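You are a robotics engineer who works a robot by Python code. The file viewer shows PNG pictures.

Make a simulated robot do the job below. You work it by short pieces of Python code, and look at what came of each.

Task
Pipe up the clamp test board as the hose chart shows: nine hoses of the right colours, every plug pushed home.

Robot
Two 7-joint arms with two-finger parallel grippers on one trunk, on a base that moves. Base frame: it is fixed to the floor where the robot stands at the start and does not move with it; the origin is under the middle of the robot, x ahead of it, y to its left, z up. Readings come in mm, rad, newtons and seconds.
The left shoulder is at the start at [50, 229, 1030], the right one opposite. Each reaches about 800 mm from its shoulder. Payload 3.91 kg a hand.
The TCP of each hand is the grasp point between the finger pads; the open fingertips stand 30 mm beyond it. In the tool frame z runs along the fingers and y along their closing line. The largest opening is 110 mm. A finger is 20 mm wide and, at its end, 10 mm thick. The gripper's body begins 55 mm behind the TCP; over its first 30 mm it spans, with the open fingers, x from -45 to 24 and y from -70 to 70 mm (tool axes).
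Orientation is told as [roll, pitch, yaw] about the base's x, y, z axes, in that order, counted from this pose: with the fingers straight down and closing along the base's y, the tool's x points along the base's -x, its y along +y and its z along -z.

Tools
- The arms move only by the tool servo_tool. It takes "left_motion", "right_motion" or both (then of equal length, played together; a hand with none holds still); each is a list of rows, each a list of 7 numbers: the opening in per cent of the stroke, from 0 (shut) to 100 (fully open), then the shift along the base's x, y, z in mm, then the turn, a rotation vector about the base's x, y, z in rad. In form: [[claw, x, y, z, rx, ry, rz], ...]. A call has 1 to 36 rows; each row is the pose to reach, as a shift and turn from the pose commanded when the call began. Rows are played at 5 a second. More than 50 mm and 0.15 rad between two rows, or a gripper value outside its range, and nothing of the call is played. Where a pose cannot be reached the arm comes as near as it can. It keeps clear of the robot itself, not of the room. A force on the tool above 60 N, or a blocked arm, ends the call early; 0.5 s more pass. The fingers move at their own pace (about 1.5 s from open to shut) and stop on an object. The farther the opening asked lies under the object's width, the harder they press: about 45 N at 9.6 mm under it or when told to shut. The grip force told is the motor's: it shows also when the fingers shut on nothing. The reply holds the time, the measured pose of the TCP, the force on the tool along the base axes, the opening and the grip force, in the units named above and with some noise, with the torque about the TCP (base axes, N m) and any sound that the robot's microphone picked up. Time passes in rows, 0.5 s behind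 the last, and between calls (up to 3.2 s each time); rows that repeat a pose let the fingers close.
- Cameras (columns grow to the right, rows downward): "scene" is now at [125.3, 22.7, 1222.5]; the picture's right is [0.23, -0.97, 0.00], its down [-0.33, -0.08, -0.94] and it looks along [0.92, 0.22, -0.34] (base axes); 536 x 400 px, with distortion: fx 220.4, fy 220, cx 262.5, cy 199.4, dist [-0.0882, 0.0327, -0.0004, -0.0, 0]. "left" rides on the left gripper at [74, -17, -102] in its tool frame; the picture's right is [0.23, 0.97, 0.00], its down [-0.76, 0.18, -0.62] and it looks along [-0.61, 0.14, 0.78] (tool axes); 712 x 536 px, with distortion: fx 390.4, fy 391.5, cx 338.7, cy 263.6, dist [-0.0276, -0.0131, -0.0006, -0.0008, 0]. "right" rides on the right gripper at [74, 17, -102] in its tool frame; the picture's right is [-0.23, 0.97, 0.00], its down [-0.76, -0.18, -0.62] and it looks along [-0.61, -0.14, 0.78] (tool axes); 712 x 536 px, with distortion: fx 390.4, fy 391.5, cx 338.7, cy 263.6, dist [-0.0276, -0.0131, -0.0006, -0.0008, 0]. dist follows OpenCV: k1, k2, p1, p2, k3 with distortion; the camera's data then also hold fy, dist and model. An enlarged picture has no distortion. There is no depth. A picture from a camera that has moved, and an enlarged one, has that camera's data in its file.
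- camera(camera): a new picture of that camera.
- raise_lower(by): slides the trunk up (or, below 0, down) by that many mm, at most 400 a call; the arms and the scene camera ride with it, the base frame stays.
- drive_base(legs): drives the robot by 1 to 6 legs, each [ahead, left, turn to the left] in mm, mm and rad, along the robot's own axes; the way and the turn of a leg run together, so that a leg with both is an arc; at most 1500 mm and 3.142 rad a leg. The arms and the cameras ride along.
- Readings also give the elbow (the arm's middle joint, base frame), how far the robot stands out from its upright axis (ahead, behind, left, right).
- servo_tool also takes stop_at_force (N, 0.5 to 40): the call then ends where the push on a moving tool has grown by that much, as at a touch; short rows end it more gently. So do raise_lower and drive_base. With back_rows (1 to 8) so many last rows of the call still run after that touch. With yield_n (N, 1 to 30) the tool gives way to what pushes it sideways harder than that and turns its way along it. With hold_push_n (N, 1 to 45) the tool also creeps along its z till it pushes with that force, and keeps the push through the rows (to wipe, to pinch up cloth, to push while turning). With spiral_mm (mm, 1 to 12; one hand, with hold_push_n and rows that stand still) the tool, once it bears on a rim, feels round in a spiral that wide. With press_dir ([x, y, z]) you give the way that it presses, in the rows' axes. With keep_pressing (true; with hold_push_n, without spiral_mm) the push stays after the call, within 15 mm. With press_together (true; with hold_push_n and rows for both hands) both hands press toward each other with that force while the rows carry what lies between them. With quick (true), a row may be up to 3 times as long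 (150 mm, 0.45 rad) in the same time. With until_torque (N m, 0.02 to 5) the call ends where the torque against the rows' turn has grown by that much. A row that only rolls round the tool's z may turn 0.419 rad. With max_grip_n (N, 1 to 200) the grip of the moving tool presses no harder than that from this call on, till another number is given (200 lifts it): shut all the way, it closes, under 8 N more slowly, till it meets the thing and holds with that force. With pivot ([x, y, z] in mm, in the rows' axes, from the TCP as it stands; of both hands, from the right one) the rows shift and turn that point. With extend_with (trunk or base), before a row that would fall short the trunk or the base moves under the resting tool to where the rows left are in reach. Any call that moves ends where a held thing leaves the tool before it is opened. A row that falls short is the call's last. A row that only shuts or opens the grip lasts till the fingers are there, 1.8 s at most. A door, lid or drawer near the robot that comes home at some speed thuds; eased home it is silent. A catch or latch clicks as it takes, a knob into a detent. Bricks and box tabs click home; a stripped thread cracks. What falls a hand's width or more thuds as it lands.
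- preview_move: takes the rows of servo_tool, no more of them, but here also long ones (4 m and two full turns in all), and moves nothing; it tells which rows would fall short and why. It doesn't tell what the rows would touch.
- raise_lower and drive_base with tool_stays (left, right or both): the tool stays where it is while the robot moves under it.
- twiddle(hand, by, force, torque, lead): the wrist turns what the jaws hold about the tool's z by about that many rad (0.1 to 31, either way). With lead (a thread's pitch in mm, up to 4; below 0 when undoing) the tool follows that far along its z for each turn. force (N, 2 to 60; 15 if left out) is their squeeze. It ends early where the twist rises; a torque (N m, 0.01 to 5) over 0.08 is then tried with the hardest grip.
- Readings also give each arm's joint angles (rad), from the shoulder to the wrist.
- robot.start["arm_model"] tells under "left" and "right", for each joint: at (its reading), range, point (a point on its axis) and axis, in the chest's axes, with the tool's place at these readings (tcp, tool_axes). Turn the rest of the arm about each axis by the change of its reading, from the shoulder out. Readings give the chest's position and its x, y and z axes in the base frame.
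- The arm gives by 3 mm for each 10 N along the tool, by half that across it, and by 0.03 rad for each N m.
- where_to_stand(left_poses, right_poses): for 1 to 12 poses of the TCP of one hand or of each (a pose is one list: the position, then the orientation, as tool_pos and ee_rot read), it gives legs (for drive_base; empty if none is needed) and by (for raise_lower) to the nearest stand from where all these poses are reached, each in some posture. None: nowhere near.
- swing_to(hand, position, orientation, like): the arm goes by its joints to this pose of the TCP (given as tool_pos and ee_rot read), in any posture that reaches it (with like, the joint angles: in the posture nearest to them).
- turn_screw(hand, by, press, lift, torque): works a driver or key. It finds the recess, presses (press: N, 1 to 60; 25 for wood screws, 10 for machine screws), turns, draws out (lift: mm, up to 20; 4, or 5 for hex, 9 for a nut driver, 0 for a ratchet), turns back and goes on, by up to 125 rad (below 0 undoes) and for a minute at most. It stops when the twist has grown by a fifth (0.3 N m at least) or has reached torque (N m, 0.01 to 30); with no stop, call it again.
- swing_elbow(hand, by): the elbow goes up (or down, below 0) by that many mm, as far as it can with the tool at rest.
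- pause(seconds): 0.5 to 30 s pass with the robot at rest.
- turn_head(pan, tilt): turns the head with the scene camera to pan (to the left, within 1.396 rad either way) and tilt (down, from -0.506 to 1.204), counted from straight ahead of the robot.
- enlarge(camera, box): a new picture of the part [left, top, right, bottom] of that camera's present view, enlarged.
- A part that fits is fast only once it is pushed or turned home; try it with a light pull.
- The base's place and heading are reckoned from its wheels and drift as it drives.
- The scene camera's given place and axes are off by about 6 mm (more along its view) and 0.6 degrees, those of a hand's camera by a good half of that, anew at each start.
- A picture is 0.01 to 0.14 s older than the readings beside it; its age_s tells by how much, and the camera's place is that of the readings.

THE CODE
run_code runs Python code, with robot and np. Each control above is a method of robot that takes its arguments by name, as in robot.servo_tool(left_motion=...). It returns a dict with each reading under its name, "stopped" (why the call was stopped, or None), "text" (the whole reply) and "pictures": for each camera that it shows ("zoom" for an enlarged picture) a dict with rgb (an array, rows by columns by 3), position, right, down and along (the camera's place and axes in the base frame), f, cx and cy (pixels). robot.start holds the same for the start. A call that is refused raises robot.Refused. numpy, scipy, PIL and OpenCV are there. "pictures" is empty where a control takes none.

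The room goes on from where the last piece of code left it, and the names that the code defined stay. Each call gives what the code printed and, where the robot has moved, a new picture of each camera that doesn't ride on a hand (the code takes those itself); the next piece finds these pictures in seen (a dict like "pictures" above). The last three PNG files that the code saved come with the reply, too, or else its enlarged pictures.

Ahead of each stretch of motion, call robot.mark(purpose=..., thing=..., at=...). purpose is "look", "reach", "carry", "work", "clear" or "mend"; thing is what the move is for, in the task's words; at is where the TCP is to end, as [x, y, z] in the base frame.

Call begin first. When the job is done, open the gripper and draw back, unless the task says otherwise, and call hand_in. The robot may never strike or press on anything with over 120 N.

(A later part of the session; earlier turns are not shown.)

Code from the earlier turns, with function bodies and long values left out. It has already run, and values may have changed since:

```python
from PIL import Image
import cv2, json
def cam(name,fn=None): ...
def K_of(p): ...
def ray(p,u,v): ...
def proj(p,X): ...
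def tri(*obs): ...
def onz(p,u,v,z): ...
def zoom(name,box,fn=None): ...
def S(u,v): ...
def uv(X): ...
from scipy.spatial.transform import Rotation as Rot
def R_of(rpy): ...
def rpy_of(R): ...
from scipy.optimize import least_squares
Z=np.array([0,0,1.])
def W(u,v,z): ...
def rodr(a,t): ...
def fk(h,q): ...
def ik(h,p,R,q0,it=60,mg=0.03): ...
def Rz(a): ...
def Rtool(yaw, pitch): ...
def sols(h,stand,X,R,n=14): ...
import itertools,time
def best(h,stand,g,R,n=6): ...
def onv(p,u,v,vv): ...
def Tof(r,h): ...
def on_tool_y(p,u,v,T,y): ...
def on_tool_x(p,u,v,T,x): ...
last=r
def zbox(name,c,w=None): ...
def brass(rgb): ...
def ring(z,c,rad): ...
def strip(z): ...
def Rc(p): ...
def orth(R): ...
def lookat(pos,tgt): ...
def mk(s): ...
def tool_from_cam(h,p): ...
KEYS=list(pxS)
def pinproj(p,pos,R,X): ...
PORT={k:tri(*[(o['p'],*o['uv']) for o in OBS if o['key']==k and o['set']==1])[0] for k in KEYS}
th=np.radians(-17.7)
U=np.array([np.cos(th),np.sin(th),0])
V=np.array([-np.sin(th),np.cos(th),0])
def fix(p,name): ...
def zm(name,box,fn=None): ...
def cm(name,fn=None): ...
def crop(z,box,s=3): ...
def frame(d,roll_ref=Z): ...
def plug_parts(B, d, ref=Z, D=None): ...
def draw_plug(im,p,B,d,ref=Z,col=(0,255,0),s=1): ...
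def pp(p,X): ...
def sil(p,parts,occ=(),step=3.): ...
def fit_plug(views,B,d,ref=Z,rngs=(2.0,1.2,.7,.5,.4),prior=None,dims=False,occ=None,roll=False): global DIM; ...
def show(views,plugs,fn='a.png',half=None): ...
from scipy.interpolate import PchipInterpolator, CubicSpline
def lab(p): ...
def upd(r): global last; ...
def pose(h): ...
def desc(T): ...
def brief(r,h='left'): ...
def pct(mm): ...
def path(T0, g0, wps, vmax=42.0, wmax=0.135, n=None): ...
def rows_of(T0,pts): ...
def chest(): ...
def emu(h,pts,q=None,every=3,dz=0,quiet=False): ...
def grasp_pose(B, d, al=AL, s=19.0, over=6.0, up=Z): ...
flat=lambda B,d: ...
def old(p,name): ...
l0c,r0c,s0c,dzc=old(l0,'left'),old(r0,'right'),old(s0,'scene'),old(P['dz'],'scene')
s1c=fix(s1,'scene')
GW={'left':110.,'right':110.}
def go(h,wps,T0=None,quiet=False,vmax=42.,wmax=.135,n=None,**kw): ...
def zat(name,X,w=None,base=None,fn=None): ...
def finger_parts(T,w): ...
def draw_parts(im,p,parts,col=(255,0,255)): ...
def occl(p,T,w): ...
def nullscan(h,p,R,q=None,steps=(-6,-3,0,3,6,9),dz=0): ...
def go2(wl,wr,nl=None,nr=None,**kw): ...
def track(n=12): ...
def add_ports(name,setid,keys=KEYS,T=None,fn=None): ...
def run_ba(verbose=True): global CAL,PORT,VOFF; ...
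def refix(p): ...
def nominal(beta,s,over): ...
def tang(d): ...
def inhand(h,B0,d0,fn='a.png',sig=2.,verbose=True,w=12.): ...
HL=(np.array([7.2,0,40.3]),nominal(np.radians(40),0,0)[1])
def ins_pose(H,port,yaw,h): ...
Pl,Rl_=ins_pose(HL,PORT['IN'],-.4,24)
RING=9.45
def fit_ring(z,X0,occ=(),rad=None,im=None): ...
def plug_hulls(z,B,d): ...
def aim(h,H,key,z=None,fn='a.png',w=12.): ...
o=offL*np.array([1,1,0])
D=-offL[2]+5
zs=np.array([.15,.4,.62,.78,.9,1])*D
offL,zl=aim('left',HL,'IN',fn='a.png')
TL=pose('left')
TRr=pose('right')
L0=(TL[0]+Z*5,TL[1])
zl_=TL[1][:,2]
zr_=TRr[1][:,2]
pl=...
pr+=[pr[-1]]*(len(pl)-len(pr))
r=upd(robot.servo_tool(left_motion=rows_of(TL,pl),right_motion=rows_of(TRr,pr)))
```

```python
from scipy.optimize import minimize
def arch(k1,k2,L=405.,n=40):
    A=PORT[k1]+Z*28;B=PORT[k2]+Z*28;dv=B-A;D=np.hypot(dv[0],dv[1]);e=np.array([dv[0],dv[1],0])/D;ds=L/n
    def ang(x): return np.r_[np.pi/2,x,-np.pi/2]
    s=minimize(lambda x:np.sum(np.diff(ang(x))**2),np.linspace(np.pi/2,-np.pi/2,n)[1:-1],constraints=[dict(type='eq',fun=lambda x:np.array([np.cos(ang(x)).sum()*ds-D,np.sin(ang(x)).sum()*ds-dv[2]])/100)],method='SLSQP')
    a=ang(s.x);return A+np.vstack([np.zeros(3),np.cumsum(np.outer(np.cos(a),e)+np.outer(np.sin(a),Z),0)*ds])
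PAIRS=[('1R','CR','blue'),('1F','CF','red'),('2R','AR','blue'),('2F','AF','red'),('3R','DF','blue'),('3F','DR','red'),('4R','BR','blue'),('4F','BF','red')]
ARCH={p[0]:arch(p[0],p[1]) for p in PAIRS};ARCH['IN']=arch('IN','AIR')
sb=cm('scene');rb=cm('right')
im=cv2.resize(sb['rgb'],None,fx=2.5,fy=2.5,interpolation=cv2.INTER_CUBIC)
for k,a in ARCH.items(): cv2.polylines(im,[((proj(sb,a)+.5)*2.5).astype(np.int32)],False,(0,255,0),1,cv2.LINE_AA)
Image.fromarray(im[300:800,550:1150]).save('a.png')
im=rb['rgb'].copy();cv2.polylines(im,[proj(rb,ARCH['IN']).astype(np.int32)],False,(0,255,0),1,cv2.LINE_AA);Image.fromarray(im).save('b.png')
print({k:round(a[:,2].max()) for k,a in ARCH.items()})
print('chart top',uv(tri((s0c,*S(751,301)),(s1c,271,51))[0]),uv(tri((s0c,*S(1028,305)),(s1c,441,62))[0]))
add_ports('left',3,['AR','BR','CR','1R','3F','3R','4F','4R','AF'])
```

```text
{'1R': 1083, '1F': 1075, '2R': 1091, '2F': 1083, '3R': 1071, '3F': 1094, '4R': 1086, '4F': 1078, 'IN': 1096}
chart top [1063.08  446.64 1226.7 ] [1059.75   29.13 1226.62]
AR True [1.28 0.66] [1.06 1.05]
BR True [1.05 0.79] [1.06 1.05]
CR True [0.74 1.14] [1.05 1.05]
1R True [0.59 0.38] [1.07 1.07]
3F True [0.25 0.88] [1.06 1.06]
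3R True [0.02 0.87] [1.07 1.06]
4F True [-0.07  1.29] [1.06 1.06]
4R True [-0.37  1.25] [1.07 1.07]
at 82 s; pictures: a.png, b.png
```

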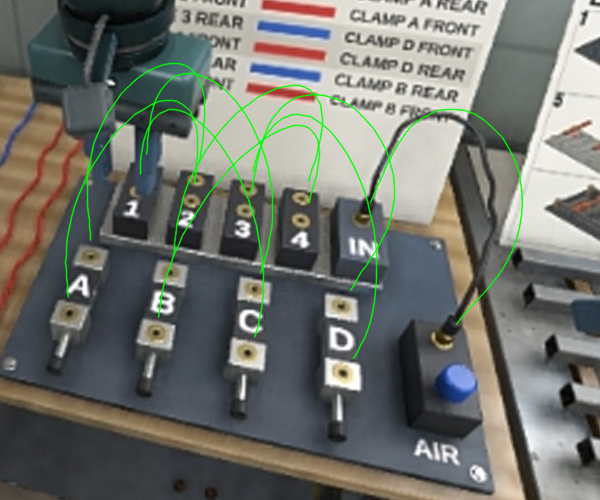

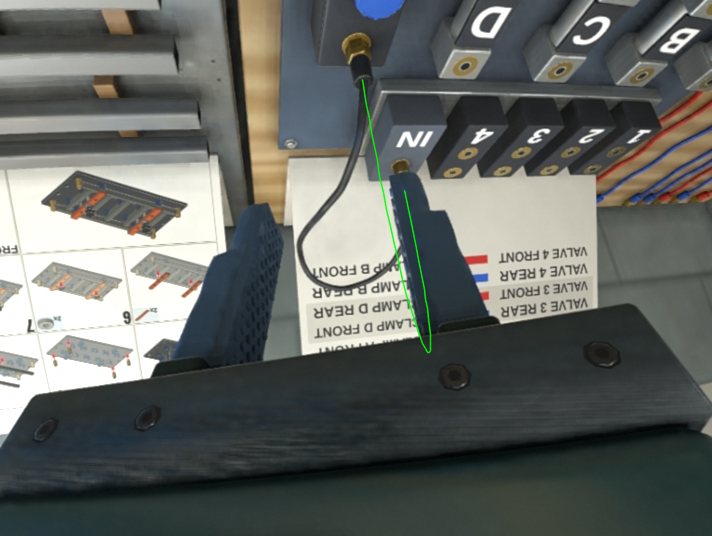

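```python
run_ba(False)
def boxes(h):
    s=-1 if h=='left' else 1
    return np.array([[-10,10,-24,24,-55,30],[-45,24,-70,70,-125,-55],[-45,45,-45,45,-230,-125],[24,92,17*s-20,17*s+20,-135,-85]],float)
def pen(h,T,pts,marg=3.):
    q=(pts-T[0])@T[1];b=boxes(h)
    d=np.minimum(q[:,None,:]-b[None,:,0::2],b[None,:,1::2]-q[:,None,:]).min(2)+marg
    return d.max(1)
HN={'left':nominal(np.radians(40),18,6),'right':nominal(np.radians(35),16,9)}
YAW={'left':np.radians(np.arange(-100,31,10)),'right':np.radians(np.arange(-30,101,10))}
def withplugs(k):
    a=ARCH[k];return np.vstack([a[0]-Z*10,a,a[-1]-Z*10])
COST={}
for k in KEYS:
  for h in('left','right'):
    for iy,y in enumerate(YAW[h]):
        P_,R_=ins_pose(HN[h],PORT[k],y,0);back=(Z-R_[:,2]);back/=np.linalg.norm(back)
        for a in ARCH:
            pts=withplugs(a);w=1+2*np.exp(-np.minimum(np.arange(len(pts)),np.arange(len(pts))[::-1])/4)
            c0=(np.maximum(pen(h,(P_,R_),pts),0)*w).max()
            c1=max((np.maximum(pen(h,(P_+Z*20-R_[:,2]*t,R_),pts),0)*w).max() for t in (0,30,60,100,150))
            c2=max((np.maximum(pen(h,(P_+Z*t,R_),pts),0)*w).max() for t in (20,50,90,130))
            COST[k,h,iy,a]=c0*.5+.5*max(c0,min(c1,c2))
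from functools import lru_cache
@lru_cache(None)
def bestyaw(k,h,done):
    c=[sum(COST[k,h,iy,a] for a in done)+2*abs(y-(-.4 if h=='left' else .4)) for iy,y in enumerate(YAW[h])];i=int(np.argmin(c));return c[i],int(round(np.degrees(YAW[h][i])))
res_=[]
def step(p,done):
    k1,k2,_=p;kl,kr=(k1,k2) if PORT[k1]@V>PORT[k2]@V else (k2,k1)
    a,b=bestyaw(kl,'left',done),bestyaw(kr,'right',done);return a[0]+b[0],(kl,a[1],round(a[0]),kr,b[1],round(b[0]))
for perm in itertools.permutations(range(8)):
    done=frozenset(['IN']);c=0
    for i in perm: c+=step(PAIRS[i],done)[0];done=done|{PAIRS[i][0]}
    res_.append((c,perm))
res_.sort()
def explain(perm):
    done=frozenset(['IN']);o=[];c=0
    for i in perm: s=step(PAIRS[i],done);c+=s[0];o.append(s[1]);done=done|{PAIRS[i][0]}
    print(round(c),[PAIRS[i][0] for i in perm]);print('    ',o)
for c,perm in res_[:3]+res_[20:21]+res_[100:101]: explain(perm)
for perm in [(6,7,5,4,0,1,2,3),(5,4,6,7,0,1,2,3),(4,5,6,7,2,3,0,1),(6,7,5,4,2,3,0,1)]: explain(perm)
```

```text
cost 20.307646781173396 rms 0.17237120495921418
[[ -1.2    0.11  -2.23  -7.94   1.21  -1.22]
 [  2.42  -3.09   2.92  -0.41  -2.62   6.03]
 [  4.53  -8.33  11.96  -4.07 -15.17   1.49]] [-3.77  1.67 -8.27]
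AF [663.25 403.72 893.66] [0.73 0.59 0.69]
DF [663.02 148.7  893.68] [0.7  0.57 0.69]
1R [863.33 373.54 909.62] [0.8  0.71 0.76]
4R [863.11 193.47 909.65] [0.78 0.69 0.76]
IN [846.05 128.45 909.71] [0.81 0.66 0.8 ]
AIR [715.97  58.72 899.84] [0.78 0.64 0.83]
82 ['4R', '4F', '3F', '3R', '2R', '2F', '1R', '1F']
     [('BR', -20, 0, '4R', -20, 1), ('BF', -20, 0, '4F', 10, 0), ('3F', -100, 3, 'DR', 20, 0), ('3R', -70, 2, 'DF', 20, 0), ('AR', -20, 0, '2R', -30, 10), ('AF', -20, 0, '2F', -10, 45), ('1R', -60, 1, 'CR', 0, 16), ('1F', -80, 2, 'CF', 20, 0)]
84 ['2R', '2F', '4R', '3F', '3R', '1R', '1F', '4F']
     [('AR', -20, 0, '2R', 20, 0), ('AF', -20, 0, '2F', 20, 0), ('BR', 10, 1, '4R', -20, 1), ('3F', 30, 2, 'DR', 20, 0), ('3R', 20, 37, 'DF', 20, 0), ('1R', -60, 1, 'CR', -10, 1), ('1F', -80, 2, 'CF', 20, 0), ('BF', -20, 0, '4F', 100, 37)]
84 ['2R', '2F', '4R', '3F', '3R', '1R', '4F', '1F']
     [('AR', -20, 0, '2R', 20, 0), ('AF', -20, 0, '2F', 20, 0), ('BR', 10, 1, '4R', -20, 1), ('3F', 30, 2, 'DR', 20, 0), ('3R', 20, 37, 'DF', 20, 0), ('1R', -60, 1, 'CR', -10, 1), ('BF', -20, 0, '4F', 100, 37), ('1F', -80, 2, 'CF', 20, 0)]
102 ['4R', '3F', '3R', '2R', '2F', '4F', '1R', '1F']
     [('BR', -20, 0, '4R', -20, 1), ('3F', 30, 2, 'DR', 20, 0), ('3R', -70, 2, 'DF', 20, 0), ('AR', -20, 0, '2R', -30, 10), ('AF', -20, 0, '2F', 10, 30), ('BF', -20, 0, '4F', 100, 37), ('1R', -60, 1, 'CR', 0, 16), ('1F', -80, 2, 'CF', 20, 0)]
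117 ['2R', '3F', '2F', '4R', '3R', '1R', '1F', '4F']
     [('AR', -20, 0, '2R', 20, 0), ('3F', -20, 0, 'DR', 20, 0), ('AF', -20, 0, '2F', 10, 4), ('BR', 10, 1, '4R', -10, 33), ('3R', 20, 37, 'DF', 20, 0), ('1R', -60, 1, 'CR', -10, 1), ('1F', -80, 2, 'CF', 20, 0), ('BF', -20, 0, '4F', 100, 37)]
167 ['4R', '4F', '3F', '3R', '1R', '1F', '2R', '2F']
     [('BR', -20, 0, '4R', -20, 1), ('BF', -20, 0, '4F', 10, 0), ('3F', -100, 3, 'DR', 20, 0), ('3R', -70, 2, 'DF', 20, 0), ('1R', -20, 0, 'CR', 0, 16), ('1F', -20, 0, 'CF', 20, 0), ('AR', -20, 0, '2R', -30, 67), ('AF', -20, 0, '2F', -20, 77)]
234 ['3F', '3R', '4R', '4F', '1R', '1F', '2R', '2F']
     [('3F', -20, 0, 'DR', 20, 0), ('3R', -60, 1, 'DF', 20, 0), ('BR', -20, 0, '4R', 70, 35), ('BF', -20, 0, '4F', 100, 37), ('1R', -20, 0, 'CR', 0, 16), ('1F', -20, 0, 'CF', 20, 0), ('AR', -20, 0, '2R', -30, 67), ('AF', -20, 0, '2F', -20, 77)]
177 ['3R', '3F', '4R', '4F', '2R', '2F', '1R', '1F']
     [('3R', -20, 0, 'DF', 20, 0), ('3F', -20, 0, 'DR', 80, 30), ('BR', -20, 0, '4R', 70, 35), ('BF', -20, 0, '4F', 100, 37), ('AR', -20, 0, '2R', -30, 10), ('AF', -20, 0, '2F', -10, 45), ('1R', -60, 1, 'CR', 0, 16), ('1F', -80, 2, 'CF', 20, 0)]
82 ['4R', '4F', '3F', '3R', '2R', '2F', '1R', '1F']
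     [('BR', -20, 0, '4R', -20, 1), ('BF', -20, 0, '4F', 10, 0), ('3F', -100, 3, 'DR', 20, 0), ('3R', -70, 2, 'DF', 20, 0), ('AR', -20, 0, '2R', -30, 10), ('AF', -20, 0, '2F', -10, 45), ('1R', -60, 1, 'CR', 0, 16), ('1F', -80, 2, 'CF', 20, 0)]
at 82 s; pictures: none, as the robot has not moved
```

```python
from scipy.spatial.transform import Slerp
def meas(h):
    a=pose(h);b=Tof(last,h);return (a[0]+b[0])/2,orth(a[1]+b[1])
CMD={h:meas(h) for h in('left','right')}
def blend(h,k=.35):
    m=meas(h);c=CMD[h];CMD[h]=(c[0]+k*(m[0]-c[0]),orth(c[1]*(1-k)+k*m[1]));return uv(m[0]-c[0])
def path(T0,g0,wps,vmax=40.,wmax=.13,n=None):
    Ps=np.array([T0[0]]+[w[0] for w in wps]);Rs=Rot.from_matrix(np.array([T0[1]]+[w[1] for w in wps]));G=np.array([g0]+[w[2] for w in wps],float)
    vm=np.array([w[3] if len(w)>3 else vmax for w in wps])
    seg=np.maximum(np.maximum(np.linalg.norm(np.diff(Ps,axis=0),axis=1)/vm,(Rs[1:]*Rs[:-1].inv()).magnitude()/wmax),.05);s=np.r_[0,np.cumsum(seg)]
    fp=PchipInterpolator(s,np.array([uv(p) for p in Ps]));fg=PchipInterpolator(s,G);fr=Slerp(s,Rs)
    N=n or max(1,int(np.ceil(s[-1]+1.5)))
    while True:
        ramp=min(2.5,N/2);vv=np.minimum(1,np.minimum((np.arange(N)+.7)/ramp,(N-np.arange(N)-.3)/ramp));t=np.minimum(np.cumsum(vv)/vv.sum()*s[-1],s[-1])
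        Pp=np.array([W(*a) for a in fp(t)]);Rr=fr(t);al=Rot.concatenate([Rs[0],Rr])
        if np.linalg.norm(np.diff(np.vstack([Ps[0],Pp]),axis=0),axis=1).max()<48 and (al[1:]*al[:-1].inv()).magnitude().max()<.146: break
        N+=1
    return [(p,R,float(g)) for p,R,g in zip(Pp,Rr.as_matrix(),fg(t))]
def P_(h,wps,**k): return path(CMD[h],GW[h],wps,**k)
def brief(r,h='left'):
    print(f"t={r['clock']} {h}: {uv(np.array(r[h+'_tool_pos']))} F={uv(np.array(r[h+'_ft_force']))} w={r[h+'_gripper_width']} g={r[h+'_grip_force']} elbow={uv(np.array(r[h+'_elbow']))} q={np.array(r[h+'_joint angles'])}")
def play(left=None,right=None,free=True,check=True,**kw):
    D={h:list(p) for h,p in(('left',left),('right',right)) if p};n=max(len(p) for p in D.values())
    for p in D.values(): p+=[p[-1]]*(n-len(p))
    a={h+'_motion':rows_of(CMD[h],p) for h,p in D.items()}
    if check:
        pv=robot.preview_move(**a)['text']
        if 'every row is in reach' not in pv: raise RuntimeError(pv)
    r=upd(robot.servo_tool(**a,**kw))
    for h,p in D.items():
        brief(r,h)
        if r['stopped']: CMD[h]=meas(h);GW[h]=0 if r[h+'_grip_force']>5 else r[h+'_gripper_width']
        else:
            CMD[h]=p[-1][:2];GW[h]=p[-1][2]
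            if free: print('    off command',blend(h))
    known=('clock','left','right','trunk','robot x','stands','chest','head pan')
    ex=[l for l in r['text'].split('\n') if not l.startswith(known)]
    if ex: print('   ',ex)
    return r
def near_plug(v0,u0=615.,fn='a.png',d0=None):
    z=zat('scene',W(u0+10,v0,856),60);fs=[]
    for dv in(-1.5,0,1.5): fs.append(fit_plug([z],W(u0,v0+dv,856.5),U if d0 is None else d0,prior=lambda B,d:np.array([(B[2]-856.5)/.05,d[2]/.002])))
    f=min(fs,key=lambda f:f[3]);print('plug',uv(f[0]),uv(f[1]),'%.3f'%f[3],[uv(g[0])[:2] for g in fs]);show([z],[f],fn,half=45);return f
f=near_plug(594.3)
Pg,Rg=grasp_pose(W(f[0]@U,(f[0]+18*f[1])@V,856.7),U,s=18.5,over=6.1)
pl=P_('left',[(W(690,500,990),Rtool(-.05,.6),27),(Pg+W(2,-2,38),Rg,27,32),(Pg+Z*8,Rg,27,16),(Pg,Rg,27,6)])
emu('left',pl);print(uv(Pg))
```

```text
plug [617.32 594.48 856.5 ] [ 1.   -0.03  0.  ] 0.040 [array([617.32, 594.48]), array([617.34, 594.48]), array([617.32, 594.48])]
0 [ 698.75  369.4  1068.84] elbow [ 594.15  653.26 1305.08] [ 2.1   0.8  -2.    2.02  1.85 -1.37  1.17] err 0.000
3 [ 695.56  443.02 1027.54] elbow [ 586.1   681.81 1269.79] [ 1.99  0.92 -2.08  1.84  2.03 -1.53  0.9 ] err 0.000
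6 [684.16 524.47 974.  ] elbow [ 582.7   695.73 1233.87] [ 1.84  0.98 -2.18  1.61  2.13 -1.71  0.66] err 0.000
9 [654.14 592.1  913.2 ] elbow [ 575.86  706.29 1200.65] [ 1.67  1.03 -2.27  1.45  2.14 -1.75  0.46] err 0.000
12 [652.37 593.86 878.44] elbow [ 584.35  697.21 1185.46] [ 1.59  0.99 -2.27  1.38  2.14 -1.68  0.41] err 0.000
13 [652.37 593.86 877.54] elbow [ 584.62  696.89 1185.02] [ 1.58  0.98 -2.27  1.38  2.14 -1.68  0.41] err 0.000
[652.37 593.86 877.54]
at 82 s; pictures: a.png
```

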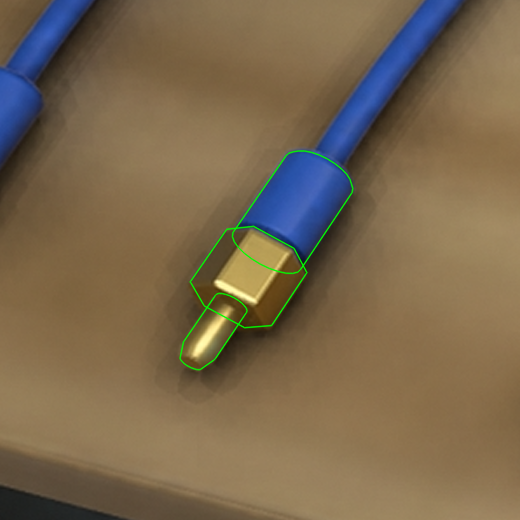

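```python
robot.mark(purpose='reach',thing='blue hose for valve 4 rear, near plug',at=[float(a) for a in Pg])
r=play(left=pl)
def look_hand(h,H,fn='a.png',w=None,wd=190):
    base=cm(h);T=tool_from_cam(h,base['raw']);z=zat(h,T[0]+T[1]@(H[0]+8*H[1]),wd,base)
    im=z['rgb'].copy();draw_plug(im,z,T[0]+T[1]@H[0],T[1]@H[1],T[1][:,0]);Image.fromarray(im).save(fn);return z
look_hand('left',nominal(np.radians(40),18.5,6.1));
```

```text
t=85.0 left: [651.68 591.95 876.6 ] F=[-0.42 -0.34 -0.1 ] w=25.9 g=0.1 elbow=[ 582.19  697.21 1179.4 ] q=[ 1.56  0.99 -2.24  1.38  2.12 -1.7   0.42]
    off command [ 0.47 -1.22 -0.32]
at 85 s; pictures: scene, a.png
```

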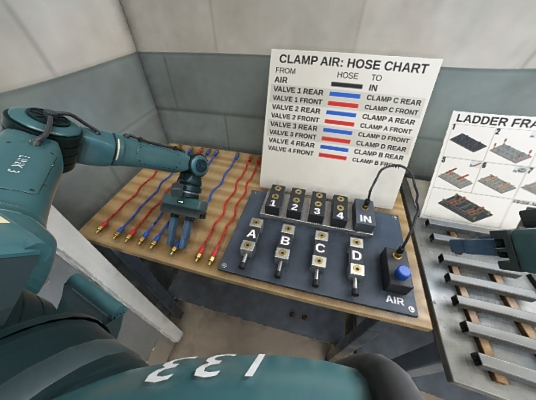

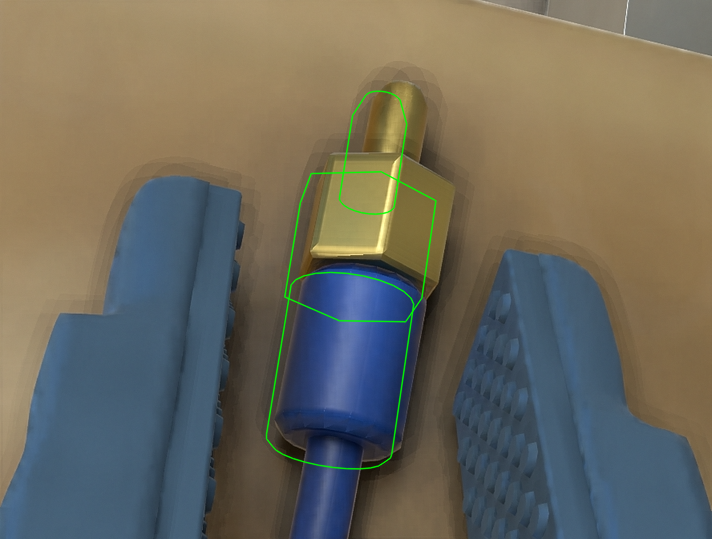

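```python
def close(h,d=np.zeros(3),n=4):
    c=CMD[h];return [(c[0]+d,c[1],0.)]*n
r=play(left=close('left',W(0,1,0)),check=False);print(r['left_ft_torque'])
C1z=uv(CMD['left'][0]+CMD['left'][1]@np.array([-10,0,30.]))[2];print('C1z',C1z)
HANG=(W(675,275,1350),Rtool(-.45,-.65),0)
c=CMD['left'];vl=c[0]@V
pl=P_('left',[(c[0]+W(4,0,35),c[1],0,25),(W(725,vl-5,1010),Rtool(0,.58),0),(W(800,vl-10,1150),Rtool(0,.15),0),(W(815,vl-20,1250),Rtool(0,-.2),0,20),(W(770,vl-75,1335),Rtool(-.15,-.45),0,30),(*HANG,34)])
print(len(pl));q,mx,me=emu('left',pl,every=5);print(mx)
robot.mark(purpose='carry',thing='blue hose for valve 4 rear',at=[float(a) for a in HANG[0]])
r=play(left=pl)
```

```text
t=85.9 left: [651.93 594.13 877.5 ] F=[ 0.05 -0.82 -1.1 ] w=11.8 g=45.1 elbow=[ 582.32  697.78 1179.1 ] q=[ 1.57  0.99 -2.24  1.38  2.12 -1.7   0.42]
    off command [ 0.02 -0.89  0.35]
[-0.02, 0.0, 0.01]
C1z 850.6152732008127
27
0 [652.74 594.12 883.91] elbow [ 581.1   700.03 1185.03] [ 1.58  1.   -2.24  1.39  2.12 -1.71  0.42] err 0.000
5 [ 737.24  588.36 1029.73] elbow [ 562.66  712.46 1247.2 ] [ 1.94  1.06 -2.12  1.43  2.03 -1.84  0.51] err 0.000
10 [ 807.36  581.92 1184.79] elbow [ 550.42  704.31 1301.52] [ 2.23  1.   -1.99  1.34  1.89 -1.83  0.5 ] err 0.000
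15 [ 803.5   559.72 1289.84] elbow [ 526.14  709.56 1329.01] [ 2.43  1.01 -1.89  1.44  1.8  -1.78  0.54] err 0.000
20 [ 736.03  452.59 1343.94] elbow [ 513.85  701.1  1355.45] [ 2.54  0.95 -1.76  1.73  1.88 -1.69  0.73] err 0.000
25 [ 678.46  286.89 1349.98] elbow [ 535.19  619.48 1411.66] [ 2.54  0.62 -1.66  1.82  1.92 -1.47  0.99] err 0.000
26 [ 675.  275. 1350.] elbow [ 536.44  611.24 1415.48] [ 2.54  0.59 -1.66  1.81  1.92 -1.46  1.01] err 0.001
716.0141160264271
t=91.7 left: [ 674.98  273.57 1347.7 ] F=[-0.06 -0.13 -0.2 ] w=11.7 g=44.6 elbow=[ 543.81  609.59 1414.1 ] q=[ 2.5   0.59 -1.62  1.81  1.89 -1.49  1.03]
    off command [ 0.22 -1.43 -1.54]
at 92 s; pictures: scene
```

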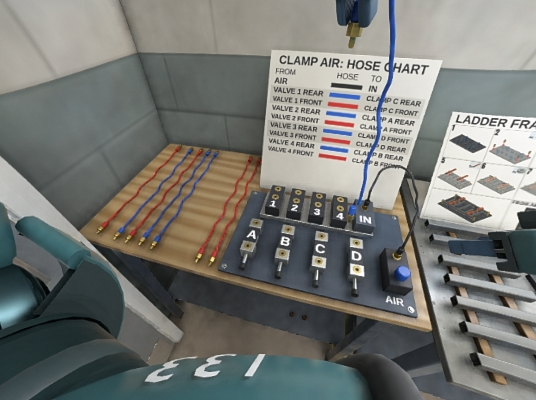

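```python
r=upd(robot.pause(seconds=20))
sb=cm('scene');rb=cm('right','b.png')
ims=[]
for i in range(3):
    upd(robot.pause(seconds=.5));ims.append(zm('scene',zbox('scene',(345,190),89))['rgb'])
Image.fromarray(np.hstack(ims)).save('a.png')
```

```text
at 117 s; pictures: scene, b.png, a.png
```

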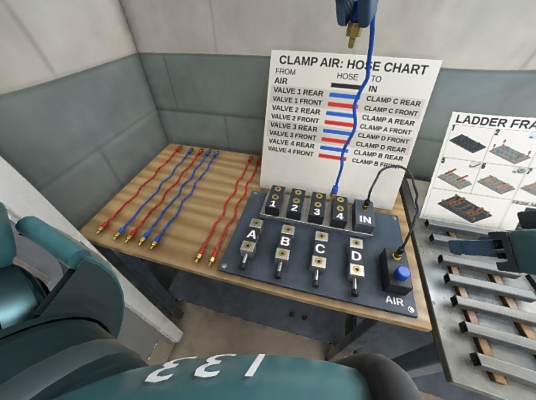

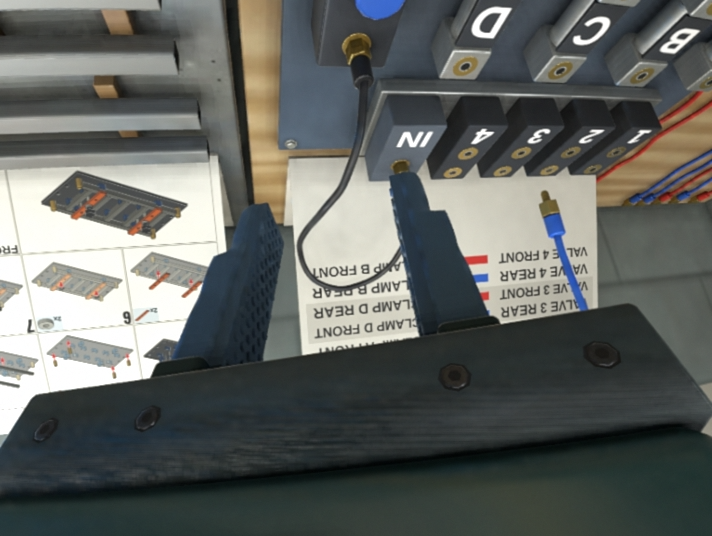

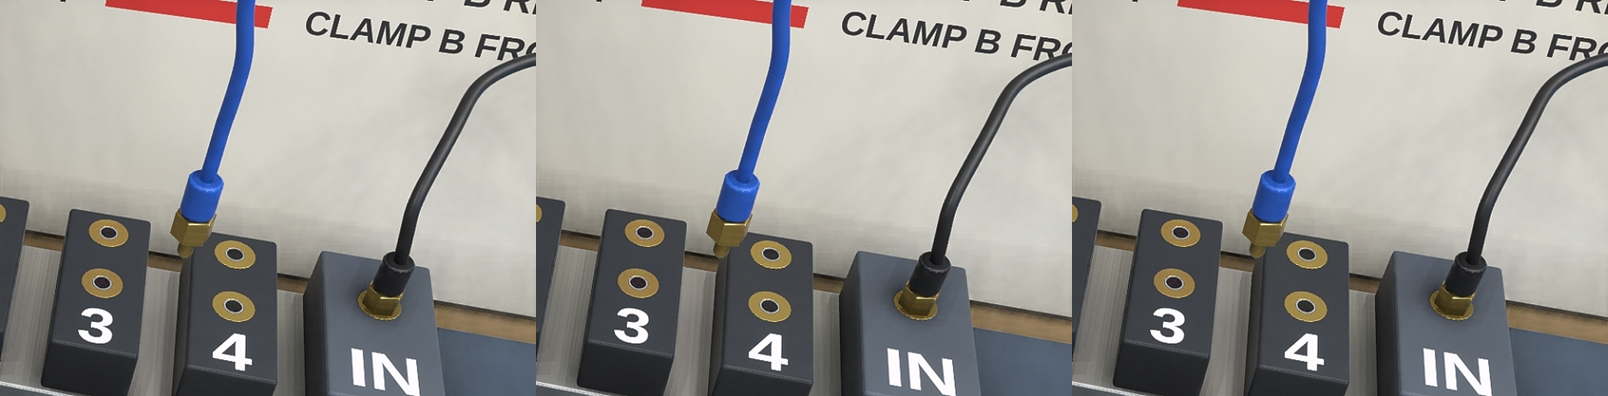

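```python
USED={'IN','AIR'};REG={}
def rawkey(p): r=p['raw'];return tuple(np.round(np.r_[r['position'],r['along']*1000],1))
def applyreg(p,x):
    q=dict(p);R=Rot.from_rotvec(x[3:]/1000).as_matrix();q['position']=p['position']+x[:3]
    for k in('right','down','along'): q[k]=R@p[k]
    return q
def register(name,keys=None,verbose=True):
    base=cm(name);Wd,Hd=base['rgb'].shape[1],base['rgb'].shape[0];ob=[];t=np.arange(36)*np.pi/18
    for k in keys or KEYS:
        if k in USED or (PORT[k]-base['position'])@base['along']<60: continue
        dd=PORT[k]-base['position'];dd/=np.linalg.norm(dd)
        if dd@base['along']<.6: continue
        c=proj(base,PORT[k])
        if not(12<c[0]<Wd-12 and 12<c[1]<Hd-12): continue
        z=zm(name,zbox(name,c));sc=z['f']/((PORT[k]-z['position'])@z['along'])
        e=ring(z,proj(z,PORT[k]),4*sc)
        if e is None: continue
        e0=cv2.fitEllipse(pp(z,PORT[k]+RING*(np.outer(np.cos(t),U)+np.outer(np.sin(t),V))).astype(np.float32))
        if abs(e[1][0]/e0[1][0]-1.005)<.04 and abs(e[1][1]/e0[1][1]-1.005)<.035: ob.append((k,strip(z),np.array(e[0])+proj(z,PORT[k])-np.array(e0[0]),sc))
    sg=np.array([.3,.3,.3,1.2,1.2,1.2] if name=='scene' else [.8,.8,.8,2,2,2])
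    if not ob: REG[name]=np.zeros(6);print(name,'no ports');return REG[name]
    s=least_squares(lambda x:np.r_[np.concatenate([(pp(applyreg(z,x),PORT[k])[0]-u)/sc/.15 for k,z,u,sc in ob]),x/sg],np.zeros(6),loss='soft_l1')
    if verbose: print(name,'registered on',[o[0] for o in ob],s.x,'rms %.2f'%(.15*np.sqrt(np.mean(s.fun[:-6]**2))))
    REG[name]=s.x;return s.x
def hang_fit(ps,pr,fn='a.png'):
    register('scene');register('right')
    sb,rb=applyreg(cm('scene'),REG['scene']),applyreg(cm('right'),REG['right'])
    X,e=tri((sb,*ps),(rb,*pr));print('rough',uv(X),e)
    a=applyreg(zat('right',X,110),REG['right']);b=applyreg(zat('scene',X,50),REG['scene']);fs=[]
    for ro in (0,20,40):
        ref=Rz(np.radians(ro))@U
        fs.append(fit_plug([a,b],X-11*Z,Z,ref,roll=True,rngs=(4,3,2,1.5,1,.7,.5,.4)))
    f=min(fs,key=lambda f:f[3])
    for g in fs: print('  ',uv(g[0]),uv(g[1]),'%.3f'%g[3])
    show([a,b],[f],fn,half=28);return f
hf=hang_fit((335,191),(551,215))
```

```text
scene registered on ['AF', 'AR', 'BF', 'BR', 'CF', 'CR', 'DF', 'DR', '1F', '1R', '2F', '2R', '3F', '3R', '4F', '4R'] [ 0.07 -0.07  0.05 -0.02  0.09  0.22] rms 0.07
right registered on ['BR', 'CR', 'DR', '1F', '1R', '2F', '2R', '3F', '3R', '4F', '4R'] [ 0.87 -0.35 -0.28 -2.08  0.74 -1.07] rms 0.03
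rough [788.32 226.41 998.99] [2.2, 2.2]
   [787.29 227.61 987.19] [ 0.01 -0.01  1.  ] 0.079
   [787.25 227.5  987.2 ] [ 0.01 -0.01  1.  ] 0.063
   [787.26 227.53 987.2 ] [ 0.01 -0.01  1.  ] 0.069
at 117 s; pictures: a.png
```

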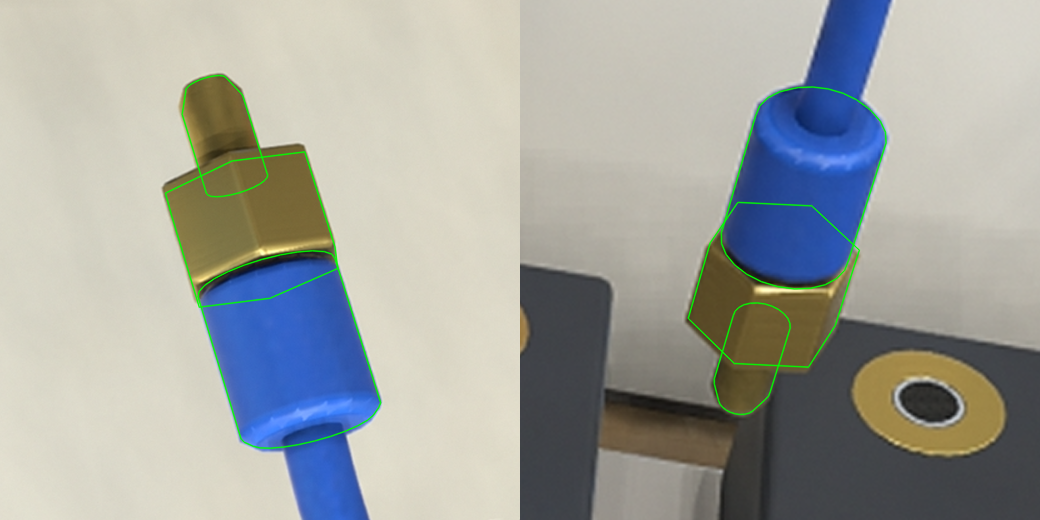

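```python
DIM=dict(ls=11.3,rs=3.,lh=11.7,af=13.5,lv=17.2,rv=6.6)
BETA=np.radians(35)
def air_pose(B,yaw,beta=BETA,s=17.5,over=9.):
    R=Rtool(yaw,-beta);return B-R@nominal(beta,s,over)[0],R,Rz(th+yaw)[:,0]
HB=hf[0]-0.7*Z
Pg,Rg,hd=air_pose(HB,-.12)
pr=P_('right',[(W(640,125,1075),Rtool(.12,-.6),42),(Pg-hd*62+Z*18,Rg,40,36),(Pg,Rg,34,22)])
emu('right',pr)
robot.mark(purpose='reach',thing='blue hose for valve 4 rear, hanging plug',at=[float(a) for a in Pg])
r=play(right=pr)
def seen_in_hand(h,Bw,dw,ref,fn='a.png'):
    x=register(h);base=cm(h);T=tool_from_cam(h,base['raw']);T=(T[0]+x[:3]+np.cross(x[3:]/1000,T[0]-base['position']),Rot.from_rotvec(x[3:]/1000).as_matrix()@T[1])
    z=applyreg(zat(h,Bw+10*dw,180,base),x)
    print('by map  ',T[1].T@(Bw-T[0]),'%.1f'%tang(T[1].T@dw))
    f=fit_plug([z],Bw,dw,ref,roll=True,rngs=(2.5,1.5,1,.6,.4,.3),occ=[occl(z,T,last[h+'_gripper_width'])],prior=lambda B,d:np.r_[np.repeat((d-dw)/.01,4)])
    print('by image',T[1].T@(f[0]-T[0]),'%.1f'%tang(T[1].T@f[1]),'%.3f'%f[3]);show([z],[f],fn,half=24)
    return (T[1].T@(Bw-T[0])+T[1].T@(f[0]-T[0]))/2,T[1].T@dw,T[1].T@f[2]
print('nominal',nominal(BETA,17.5,9))
HR0=seen_in_hand('right',HB,hf[1],hf[2])
```

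```text
0 [ 640.87   21.21 1072.47] elbow [ 358.69 -252.77 1260.42] [ 2.03  1.09 -1.95  2.33 -1.83  1.   -2.34] err 0.000
3 [ 640.    124.02 1075.  ] elbow [ 468.75 -173.91 1302.9 ] [ 2.01  0.63 -1.87  2.33 -1.95  1.2  -1.65] err 0.000
6 [ 689.19  226.43 1049.53] elbow [ 547.83  -51.58 1295.66] [ 1.91  0.17 -1.85  1.97 -1.96  1.32 -1.37] err 0.000
9 [ 750.7   234.52 1027.77] elbow [ 561.1   -27.55 1273.15] [ 1.84  0.08 -1.89  1.71 -1.98  1.25 -1.46] err 0.000
11 [ 770.97  229.46 1022.84] elbow [ 562.81  -26.97 1266.81] [ 1.82  0.08 -1.9   1.64 -1.98  1.22 -1.52] err 0.000
t=119.8 right: [ 770.28  227.88 1019.4 ] F=[-0.63  0.32  0.3 ] w=33.9 g=0.1 elbow=[ 561.94  -28.08 1261.4 ] q=[ 1.81  0.08 -1.9   1.63 -1.98  1.22 -1.54]
    off command [-0.4  -0.53 -3.97]
nominal (array([ 7.41,  0.  , 39.17]), array([-0.57,  0.  , -0.82]))
right registered on ['1R', '2F', '2R', '3F', '3R', '4F', '4R'] [ 0.87 -0.95  1.4  -1.25 -0.94 -0.74] rms 0.03
by map   [ 6.48  0.13 36.19] 35.6
by image [ 7.29  0.35 35.19] 35.5 0.043
at 120 s; pictures: scene, a.png
```

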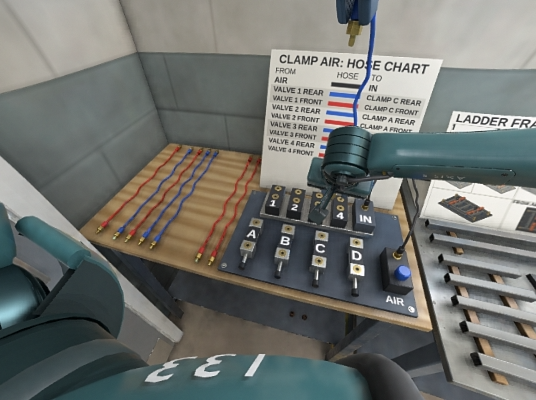

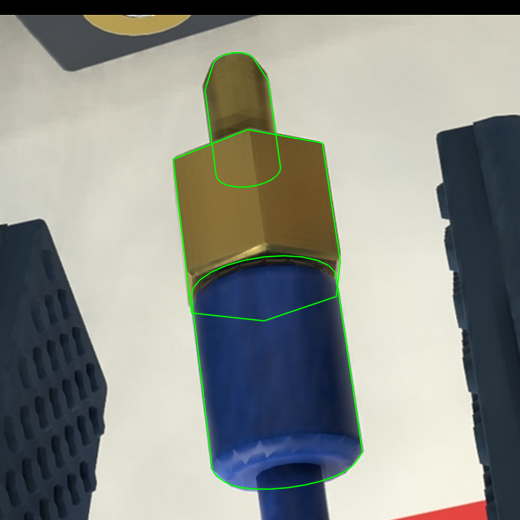

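```python
def so(H):
    b=np.radians(tang(H[1]));fw=np.array([-np.cos(b),0,np.sin(b)]);e=np.array([-10,0,30.])-H[0];return float(e@H[1]),float(e@fw)
def close_seq(h,d):
    c=CMD[h];return [(c[0]+d,c[1],g) for g in (26,16,0,0)]
def inhand(h,H0,ref=None,fn='a.png',so_sig=.7,w=12.,verbose=True):
    base=cm(h);T=tool_from_cam(h,base['raw']);z=zat(h,T[0]+T[1]@(H0[0]+8*H0[1]),180,base);ov=so(H0)[1]
    def pr(B,d):
        H=(T[1].T@(B-T[0]),T[1].T@d);return np.r_[(H[0]+18*H[1])[1]/.15,H[1][1]/.01,[(tang(H[1])-tang(H0[1]))/1.5]*10,[(so(H)[1]-ov)/so_sig]*10]
    oc=[occl(z,T,w)];fs=[];ref=np.array([1.,0,0]) if ref is None else ref
    for ds in (-1.5,0,1.5):
        f=fit_plug([z],T[0]+T[1]@(H0[0]+ds*H0[1]),T[1]@H0[1],T[1]@ref,prior=pr,occ=oc,roll=True,rngs=(1.5,1,.7,.5,.4,.3));fs.append(f)
    f=min(fs,key=lambda f:f[3]);show([z],[f],fn,half=24);H=(T[1].T@(f[0]-T[0]),T[1].T@f[1])
    print(h,'in hand',H[0],'ang %.1f'%tang(H[1]),'s,over',np.array(so(H)),'(prior',np.array(so(H0)),') res',np.array([g[3] for g in fs]))
    return H
r=play(right=close_seq('right',Z*3),check=False)
HR=inhand('right',(HR0[0]*np.array([1,0,1])-3*HR0[1],HR0[1]),HR0[2],'a.png')
HL=inhand('left',nominal(np.radians(40),20,856.7-C1z),None,'b.png')
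```

```text
t=121.1 right: [ 772.44  228.36 1023.4 ] F=[ 0.96  0.62 -0.6 ] w=12.7 g=45.1 elbow=[ 560.25  -29.04 1262.  ] q=[ 1.82  0.08 -1.89  1.62 -1.97  1.22 -1.54]
    off command [ 1.41  0.44 -1.07]
right in hand [ 8.89  0.67 38.8 ] ang 35.3 s,over [18.11 10.32] (prior [17.45 10.42] ) res [0.04 0.04 0.04]
left in hand [ 8.49  0.   42.29] ang 40.3 s,over [21.33  6.17] (prior [20.    6.08] ) res [0.03 0.04 0.04]
at 121 s; pictures: scene, a.png, b.png
```

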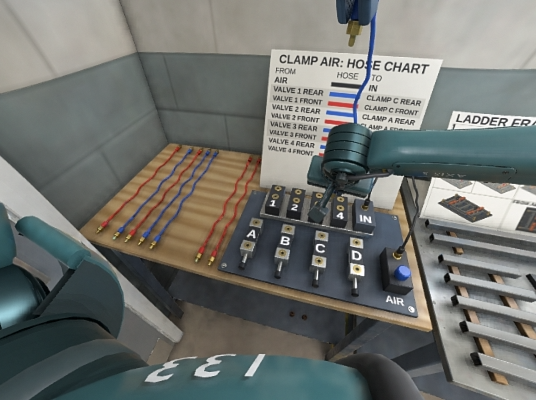

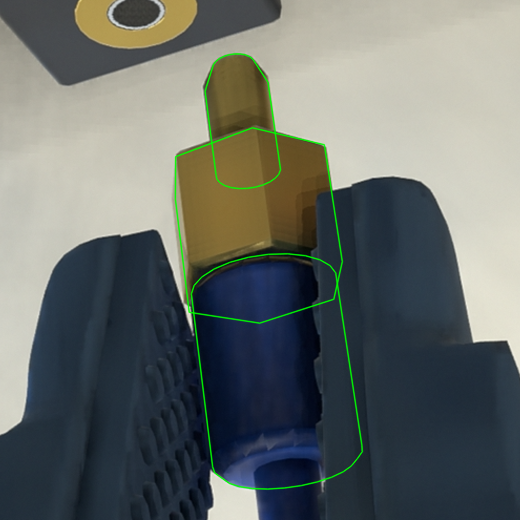

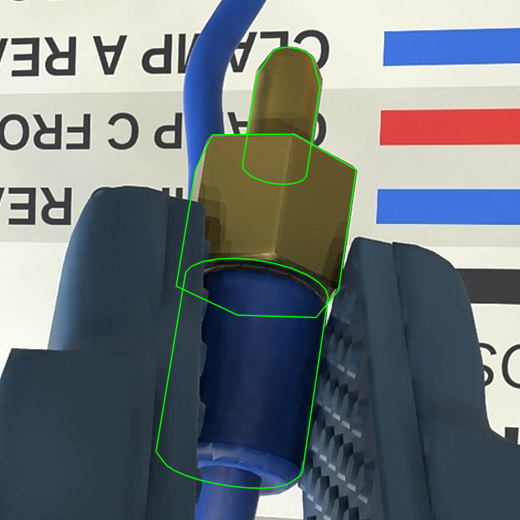

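```python
def boxpts(h,T):
    o=[]
    for b in boxes(h): o+=[T[0]+T[1]@np.array(p) for p in itertools.product(np.linspace(b[0],b[1],3),np.linspace(b[2],b[3],5),np.linspace(b[4],b[5],3))]
    return np.array(o)
def boxdist(h,T,pts):
    q=(pts-T[0])@T[1];b=boxes(h);d=np.maximum(np.maximum(b[None,:,0::2]-q[:,None],q[:,None]-b[None,:,1::2]),0);return np.linalg.norm(d,axis=2).min()
def armpts(h,pts):
    c,Rb=chest();q=np.array(last[h+'_joint angles']);o=[]
    for p,R,g in pts:
        q,e=ik(h,Rb.T@(p-c),Rb.T@R,q,mg=0.0);j=fk(h,q)[2]@Rb.T+c;o.append(j[3]+np.linspace(0,1,8)[:,None]*(j[5]-j[3]))
    return o
def clear2(pl,pr,HL=None,HR=None):
    n=max(len(pl),len(pr));pl=pl+[pl[-1]]*(n-len(pl));pr=pr+[pr[-1]]*(n-len(pr));al,ar=armpts('left',pl),armpts('right',pr)
    d=[min(boxdist('left',a,boxpts('right',b)),boxdist('right',b,boxpts('left',a)),boxdist('left',a,fr)-45,boxdist('right',b,fl)-45) for a,b,fl,fr in zip(pl,pr,al,ar)]
    print('gap',[int(x) for x in d],'| left elbow v max %.0f'%max(a[0]@V for a in al))
    if HL: print('span',[int(np.linalg.norm(a[0]+a[1]@(HL[0]+29*HL[1])-b[0]-b[1]@(HR[0]+29*HR[1]))) for a,b in zip(pl,pr)])
    return min(d)
def hold(h,n): return [(*CMD[h],GW[h])]*n
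HOV=11.3+7
Pr,Rr_=ins_pose(HR,PORT['4R'],-.15,HOV);Pl,Rl_=ins_pose(HL,PORT['BR'],-.65,HOV)
pr=hold('right',4)+P_('right',[(Pr+W(-20,8,40),Rr_,0,28),(Pr+Z*12,Rr_,0,18),(Pr,Rr_,0,10)])
pl=P_('left',[(W(700,355,1220),Rtool(-.55,-.68),0),(Pl+W(-8,15,80),Rl_,0),(Pl+Z*15,Rl_,0,26),(Pl,Rl_,0,10)])
g=clear2(pl,pr,HL,HR);emu('left',pl,every=6);
```

```text
gap [72, 51, 26, 34, 41, 47, 40, 32, 35, 43, 51, 40, 34, 33, 33] | left elbow v max 715
span [330, 313, 288, 263, 242, 229, 224, 220, 213, 201, 188, 179, 178, 178, 179]
0 [ 677.34  283.03 1340.95] elbow [ 543.45  619.68 1404.32] [ 2.49  0.63 -1.62  1.85  1.88 -1.47  1.01] err 0.000
6 [ 705.5   353.1  1137.73] elbow [ 545.71  715.4  1285.4 ] [ 2.17  1.06 -1.86  2.35  1.38 -1.11  0.98] err 0.000
12 [719.62 331.25 957.63] elbow [ 594.03  685.08 1210.03] [ 1.69  0.94 -2.07  2.27  0.64 -0.87  1.27] err 0.000
14 [719.62 331.25 949.74] elbow [ 595.26  683.86 1205.57] [ 1.67  0.94 -2.08  2.26  0.61 -0.87  1.28] err 0.000
at 121 s; pictures: none, as the robot has not moved
```

```python
def aim(h,H,key,fn='a.png',w=12.):
    base=cm(h);T=tool_from_cam(h,base['raw']);Tr=Tof(last,h)
    z=zat(h,PORT[key]+Z*14,170,base)
    B=T[0]+T[1]@H[0];d=T[1]@H[1]
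    X,e,n=fit_ring(z,PORT[key],plug_hulls(z,B,d)+occl(z,T,w))
    Xt_ring=T[1].T@(X-T[0]);Xt_map=(T[1].T@(PORT[key]-T[0])+Tr[1].T@(PORT[key]-Tr[0]))/2
    c=T[1].T@(z['position']-T[0]);ry=(Xt_ring-c)/np.linalg.norm(Xt_ring-c)
    dr,dm=(Xt_ring-c)@ry,(Xt_map-c)@ry;Xt=c+ry*((dr+dm)/2 if abs(dr-dm)<3.5 else dm)
    off=T[1]@(Xt-(H[0]-DIM['ls']*H[1]))
    print(f'{key}: ring depth {dr:.1f} map depth {dm:.1f} (fit {e:.3f}, {n} pts); map off ray {uv(T[1]@(Xt_map-c-ry*dm))}; port - tip {uv(off)}; lean {uv(d)[:2]*57.3}')
    im=z['rgb'].copy();draw_plug(im,z,B,d,T[1][:,0]);t=np.arange(48)*np.pi/24
    cv2.polylines(im,[(pp(z,X+RING*(np.outer(np.cos(t),U)+np.outer(np.sin(t),V)))*16).astype(np.int32)],True,(255,0,255),1,cv2.LINE_AA,4)
    if fn: Image.fromarray(im).save(fn)
    return off,im
Pl,Rl_=ins_pose(HL,PORT['BR'],-.58,HOV)
pl=P_('left',[(W(735,355,1225),Rtool(-.5,-.66),0,36),(Pl+W(0,22,90),Rl_,0,36),(Pl+Z*15,Rl_,0,26),(Pl,Rl_,0,10)])
g=clear2(pl,pr,HL,HR)
if g>18:
    robot.mark(purpose='carry',thing='blue hose, plugs to valve 4 rear and clamp B rear',at=[float(a) for a in Pr])
    r=play(left=pl,right=pr)
    offR,_=aim('right',HR,'4R','a.png');offL,_=aim('left',HL,'BR','b.png')
```

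```text
gap [73, 57, 42, 48, 52, 50, 48, 44, 37, 30, 37, 45, 37, 29, 28, 28] | left elbow v max 710
span [331, 314, 290, 268, 249, 237, 233, 230, 224, 213, 201, 188, 179, 178, 178, 179]
t=124.5 left: [718.53 330.5  948.5 ] F=[ 0.8   0.78 -0.7 ] w=11.7 g=44.5 elbow=[ 601.9   676.21 1203.8 ] q=[ 1.68  0.9  -2.08  2.27  0.59 -0.94  1.4 ]
    off command [ 0.72  0.39 -0.38]
t=124.5 right: [849.48 196.47 964.  ] F=[-0.73 -0.02 -0.5 ] w=12.6 g=45.2 elbow=[ 571.78  -17.8  1215.7 ] q=[ 1.67  0.04 -1.96  1.29 -2.01  1.06 -1.71]
    off command [ 1.24  1.36 -1.04]
4R: ring depth 159.4 map depth 161.1 (fit 0.043, 109 pts); map off ray [0.36 0.22 0.4 ]; port - tip [-2.08 -1.47 -5.81]; lean [ 0.27 -0.59]
BR: ring depth 169.0 map depth 169.4 (fit 0.020, 111 pts); map off ray [ 0.16  0.91 -0.45]; port - tip [-1.24 -1.18 -6.11]; lean [-0.09  0.07]
at 125 s; pictures: scene, a.png, b.png
```

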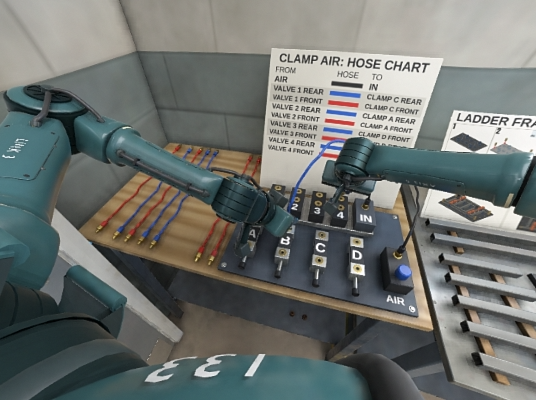

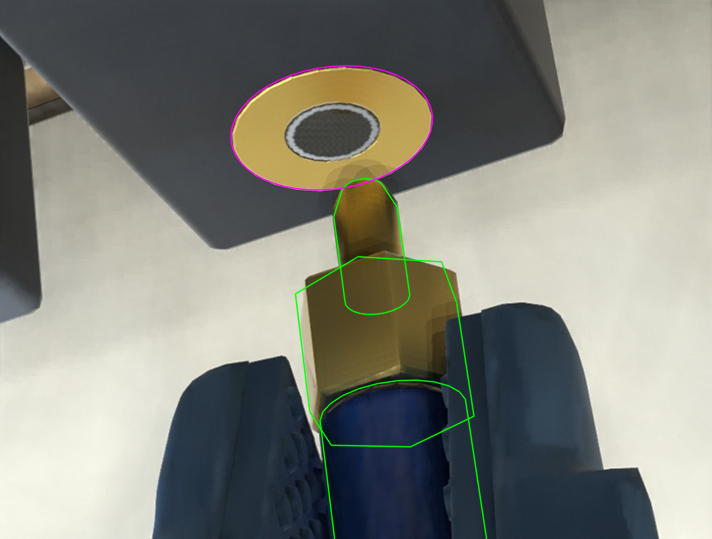

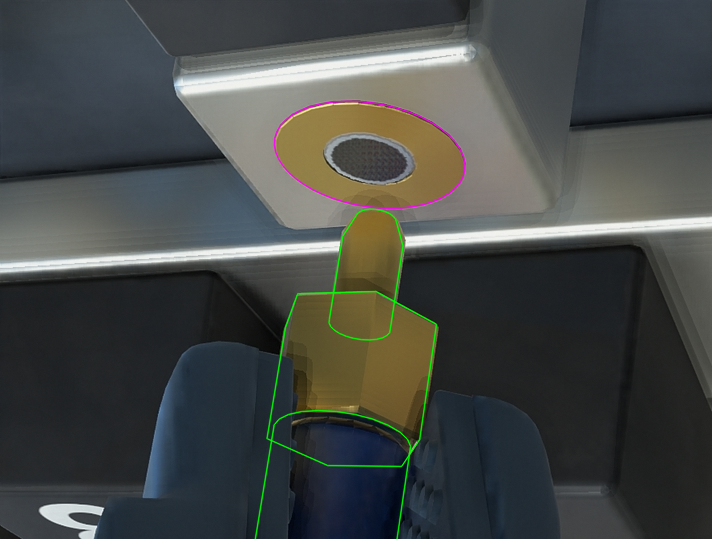

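```python
def enter(h,off,depth=4.5):
    c=CMD[h];o=off*np.array([1,1,0]);D=-off[2]+depth
    return [(c[0]+o*a-Z*D*b,c[1],0.) for a,b in ((.7,.12),(1,.35),(1,.6),(1,.82),(1,1))]
def push(h,D):
    c=CMD[h];return [(c[0]-Z*D*b,c[1],0.) for b in (.18,.38,.58,.76,.9,1,1)]
robot.mark(purpose='work',thing='blue hose plugs into valve 4 rear and clamp B rear',at=[float(a) for a in Pr-Z*HOV])
r=play(left=enter('left',offL),right=enter('right',offR),free=False,check=False)
offR,_=aim('right',HR,'4R','a.png');offL,_=aim('left',HL,'BR','b.png')
```

```text
t=125.9 left: [717.62 328.74 941.3 ] F=[ 1.01 -0.52  2.6 ] w=11.7 g=44.9 elbow=[ 603.48  673.56 1199.3 ] q=[ 1.65  0.9  -2.08  2.27  0.54 -0.94  1.42]
t=125.9 right: [846.57 194.07 956.4 ] F=[0.34 1.58 3.2 ] w=12.6 g=45.3 elbow=[ 572.18  -18.41 1208.3 ] q=[ 1.66  0.05 -1.97  1.31 -2.03  1.05 -1.69]
4R: ring depth 156.4 map depth 159.3 (fit 0.040, 97 pts); map off ray [ 0.13  1.05 -0.29]; port - tip [ 0.82 -0.14  2.18]; lean [-0.02 -0.75]
BR: ring depth 165.8 map depth 165.3 (fit 0.033, 104 pts); map off ray [-0.13  0.59 -0.72]; port - tip [-0.11  0.12  2.15]; lean [-0.55  0.18]
at 126 s; pictures: scene, a.png, b.png
```

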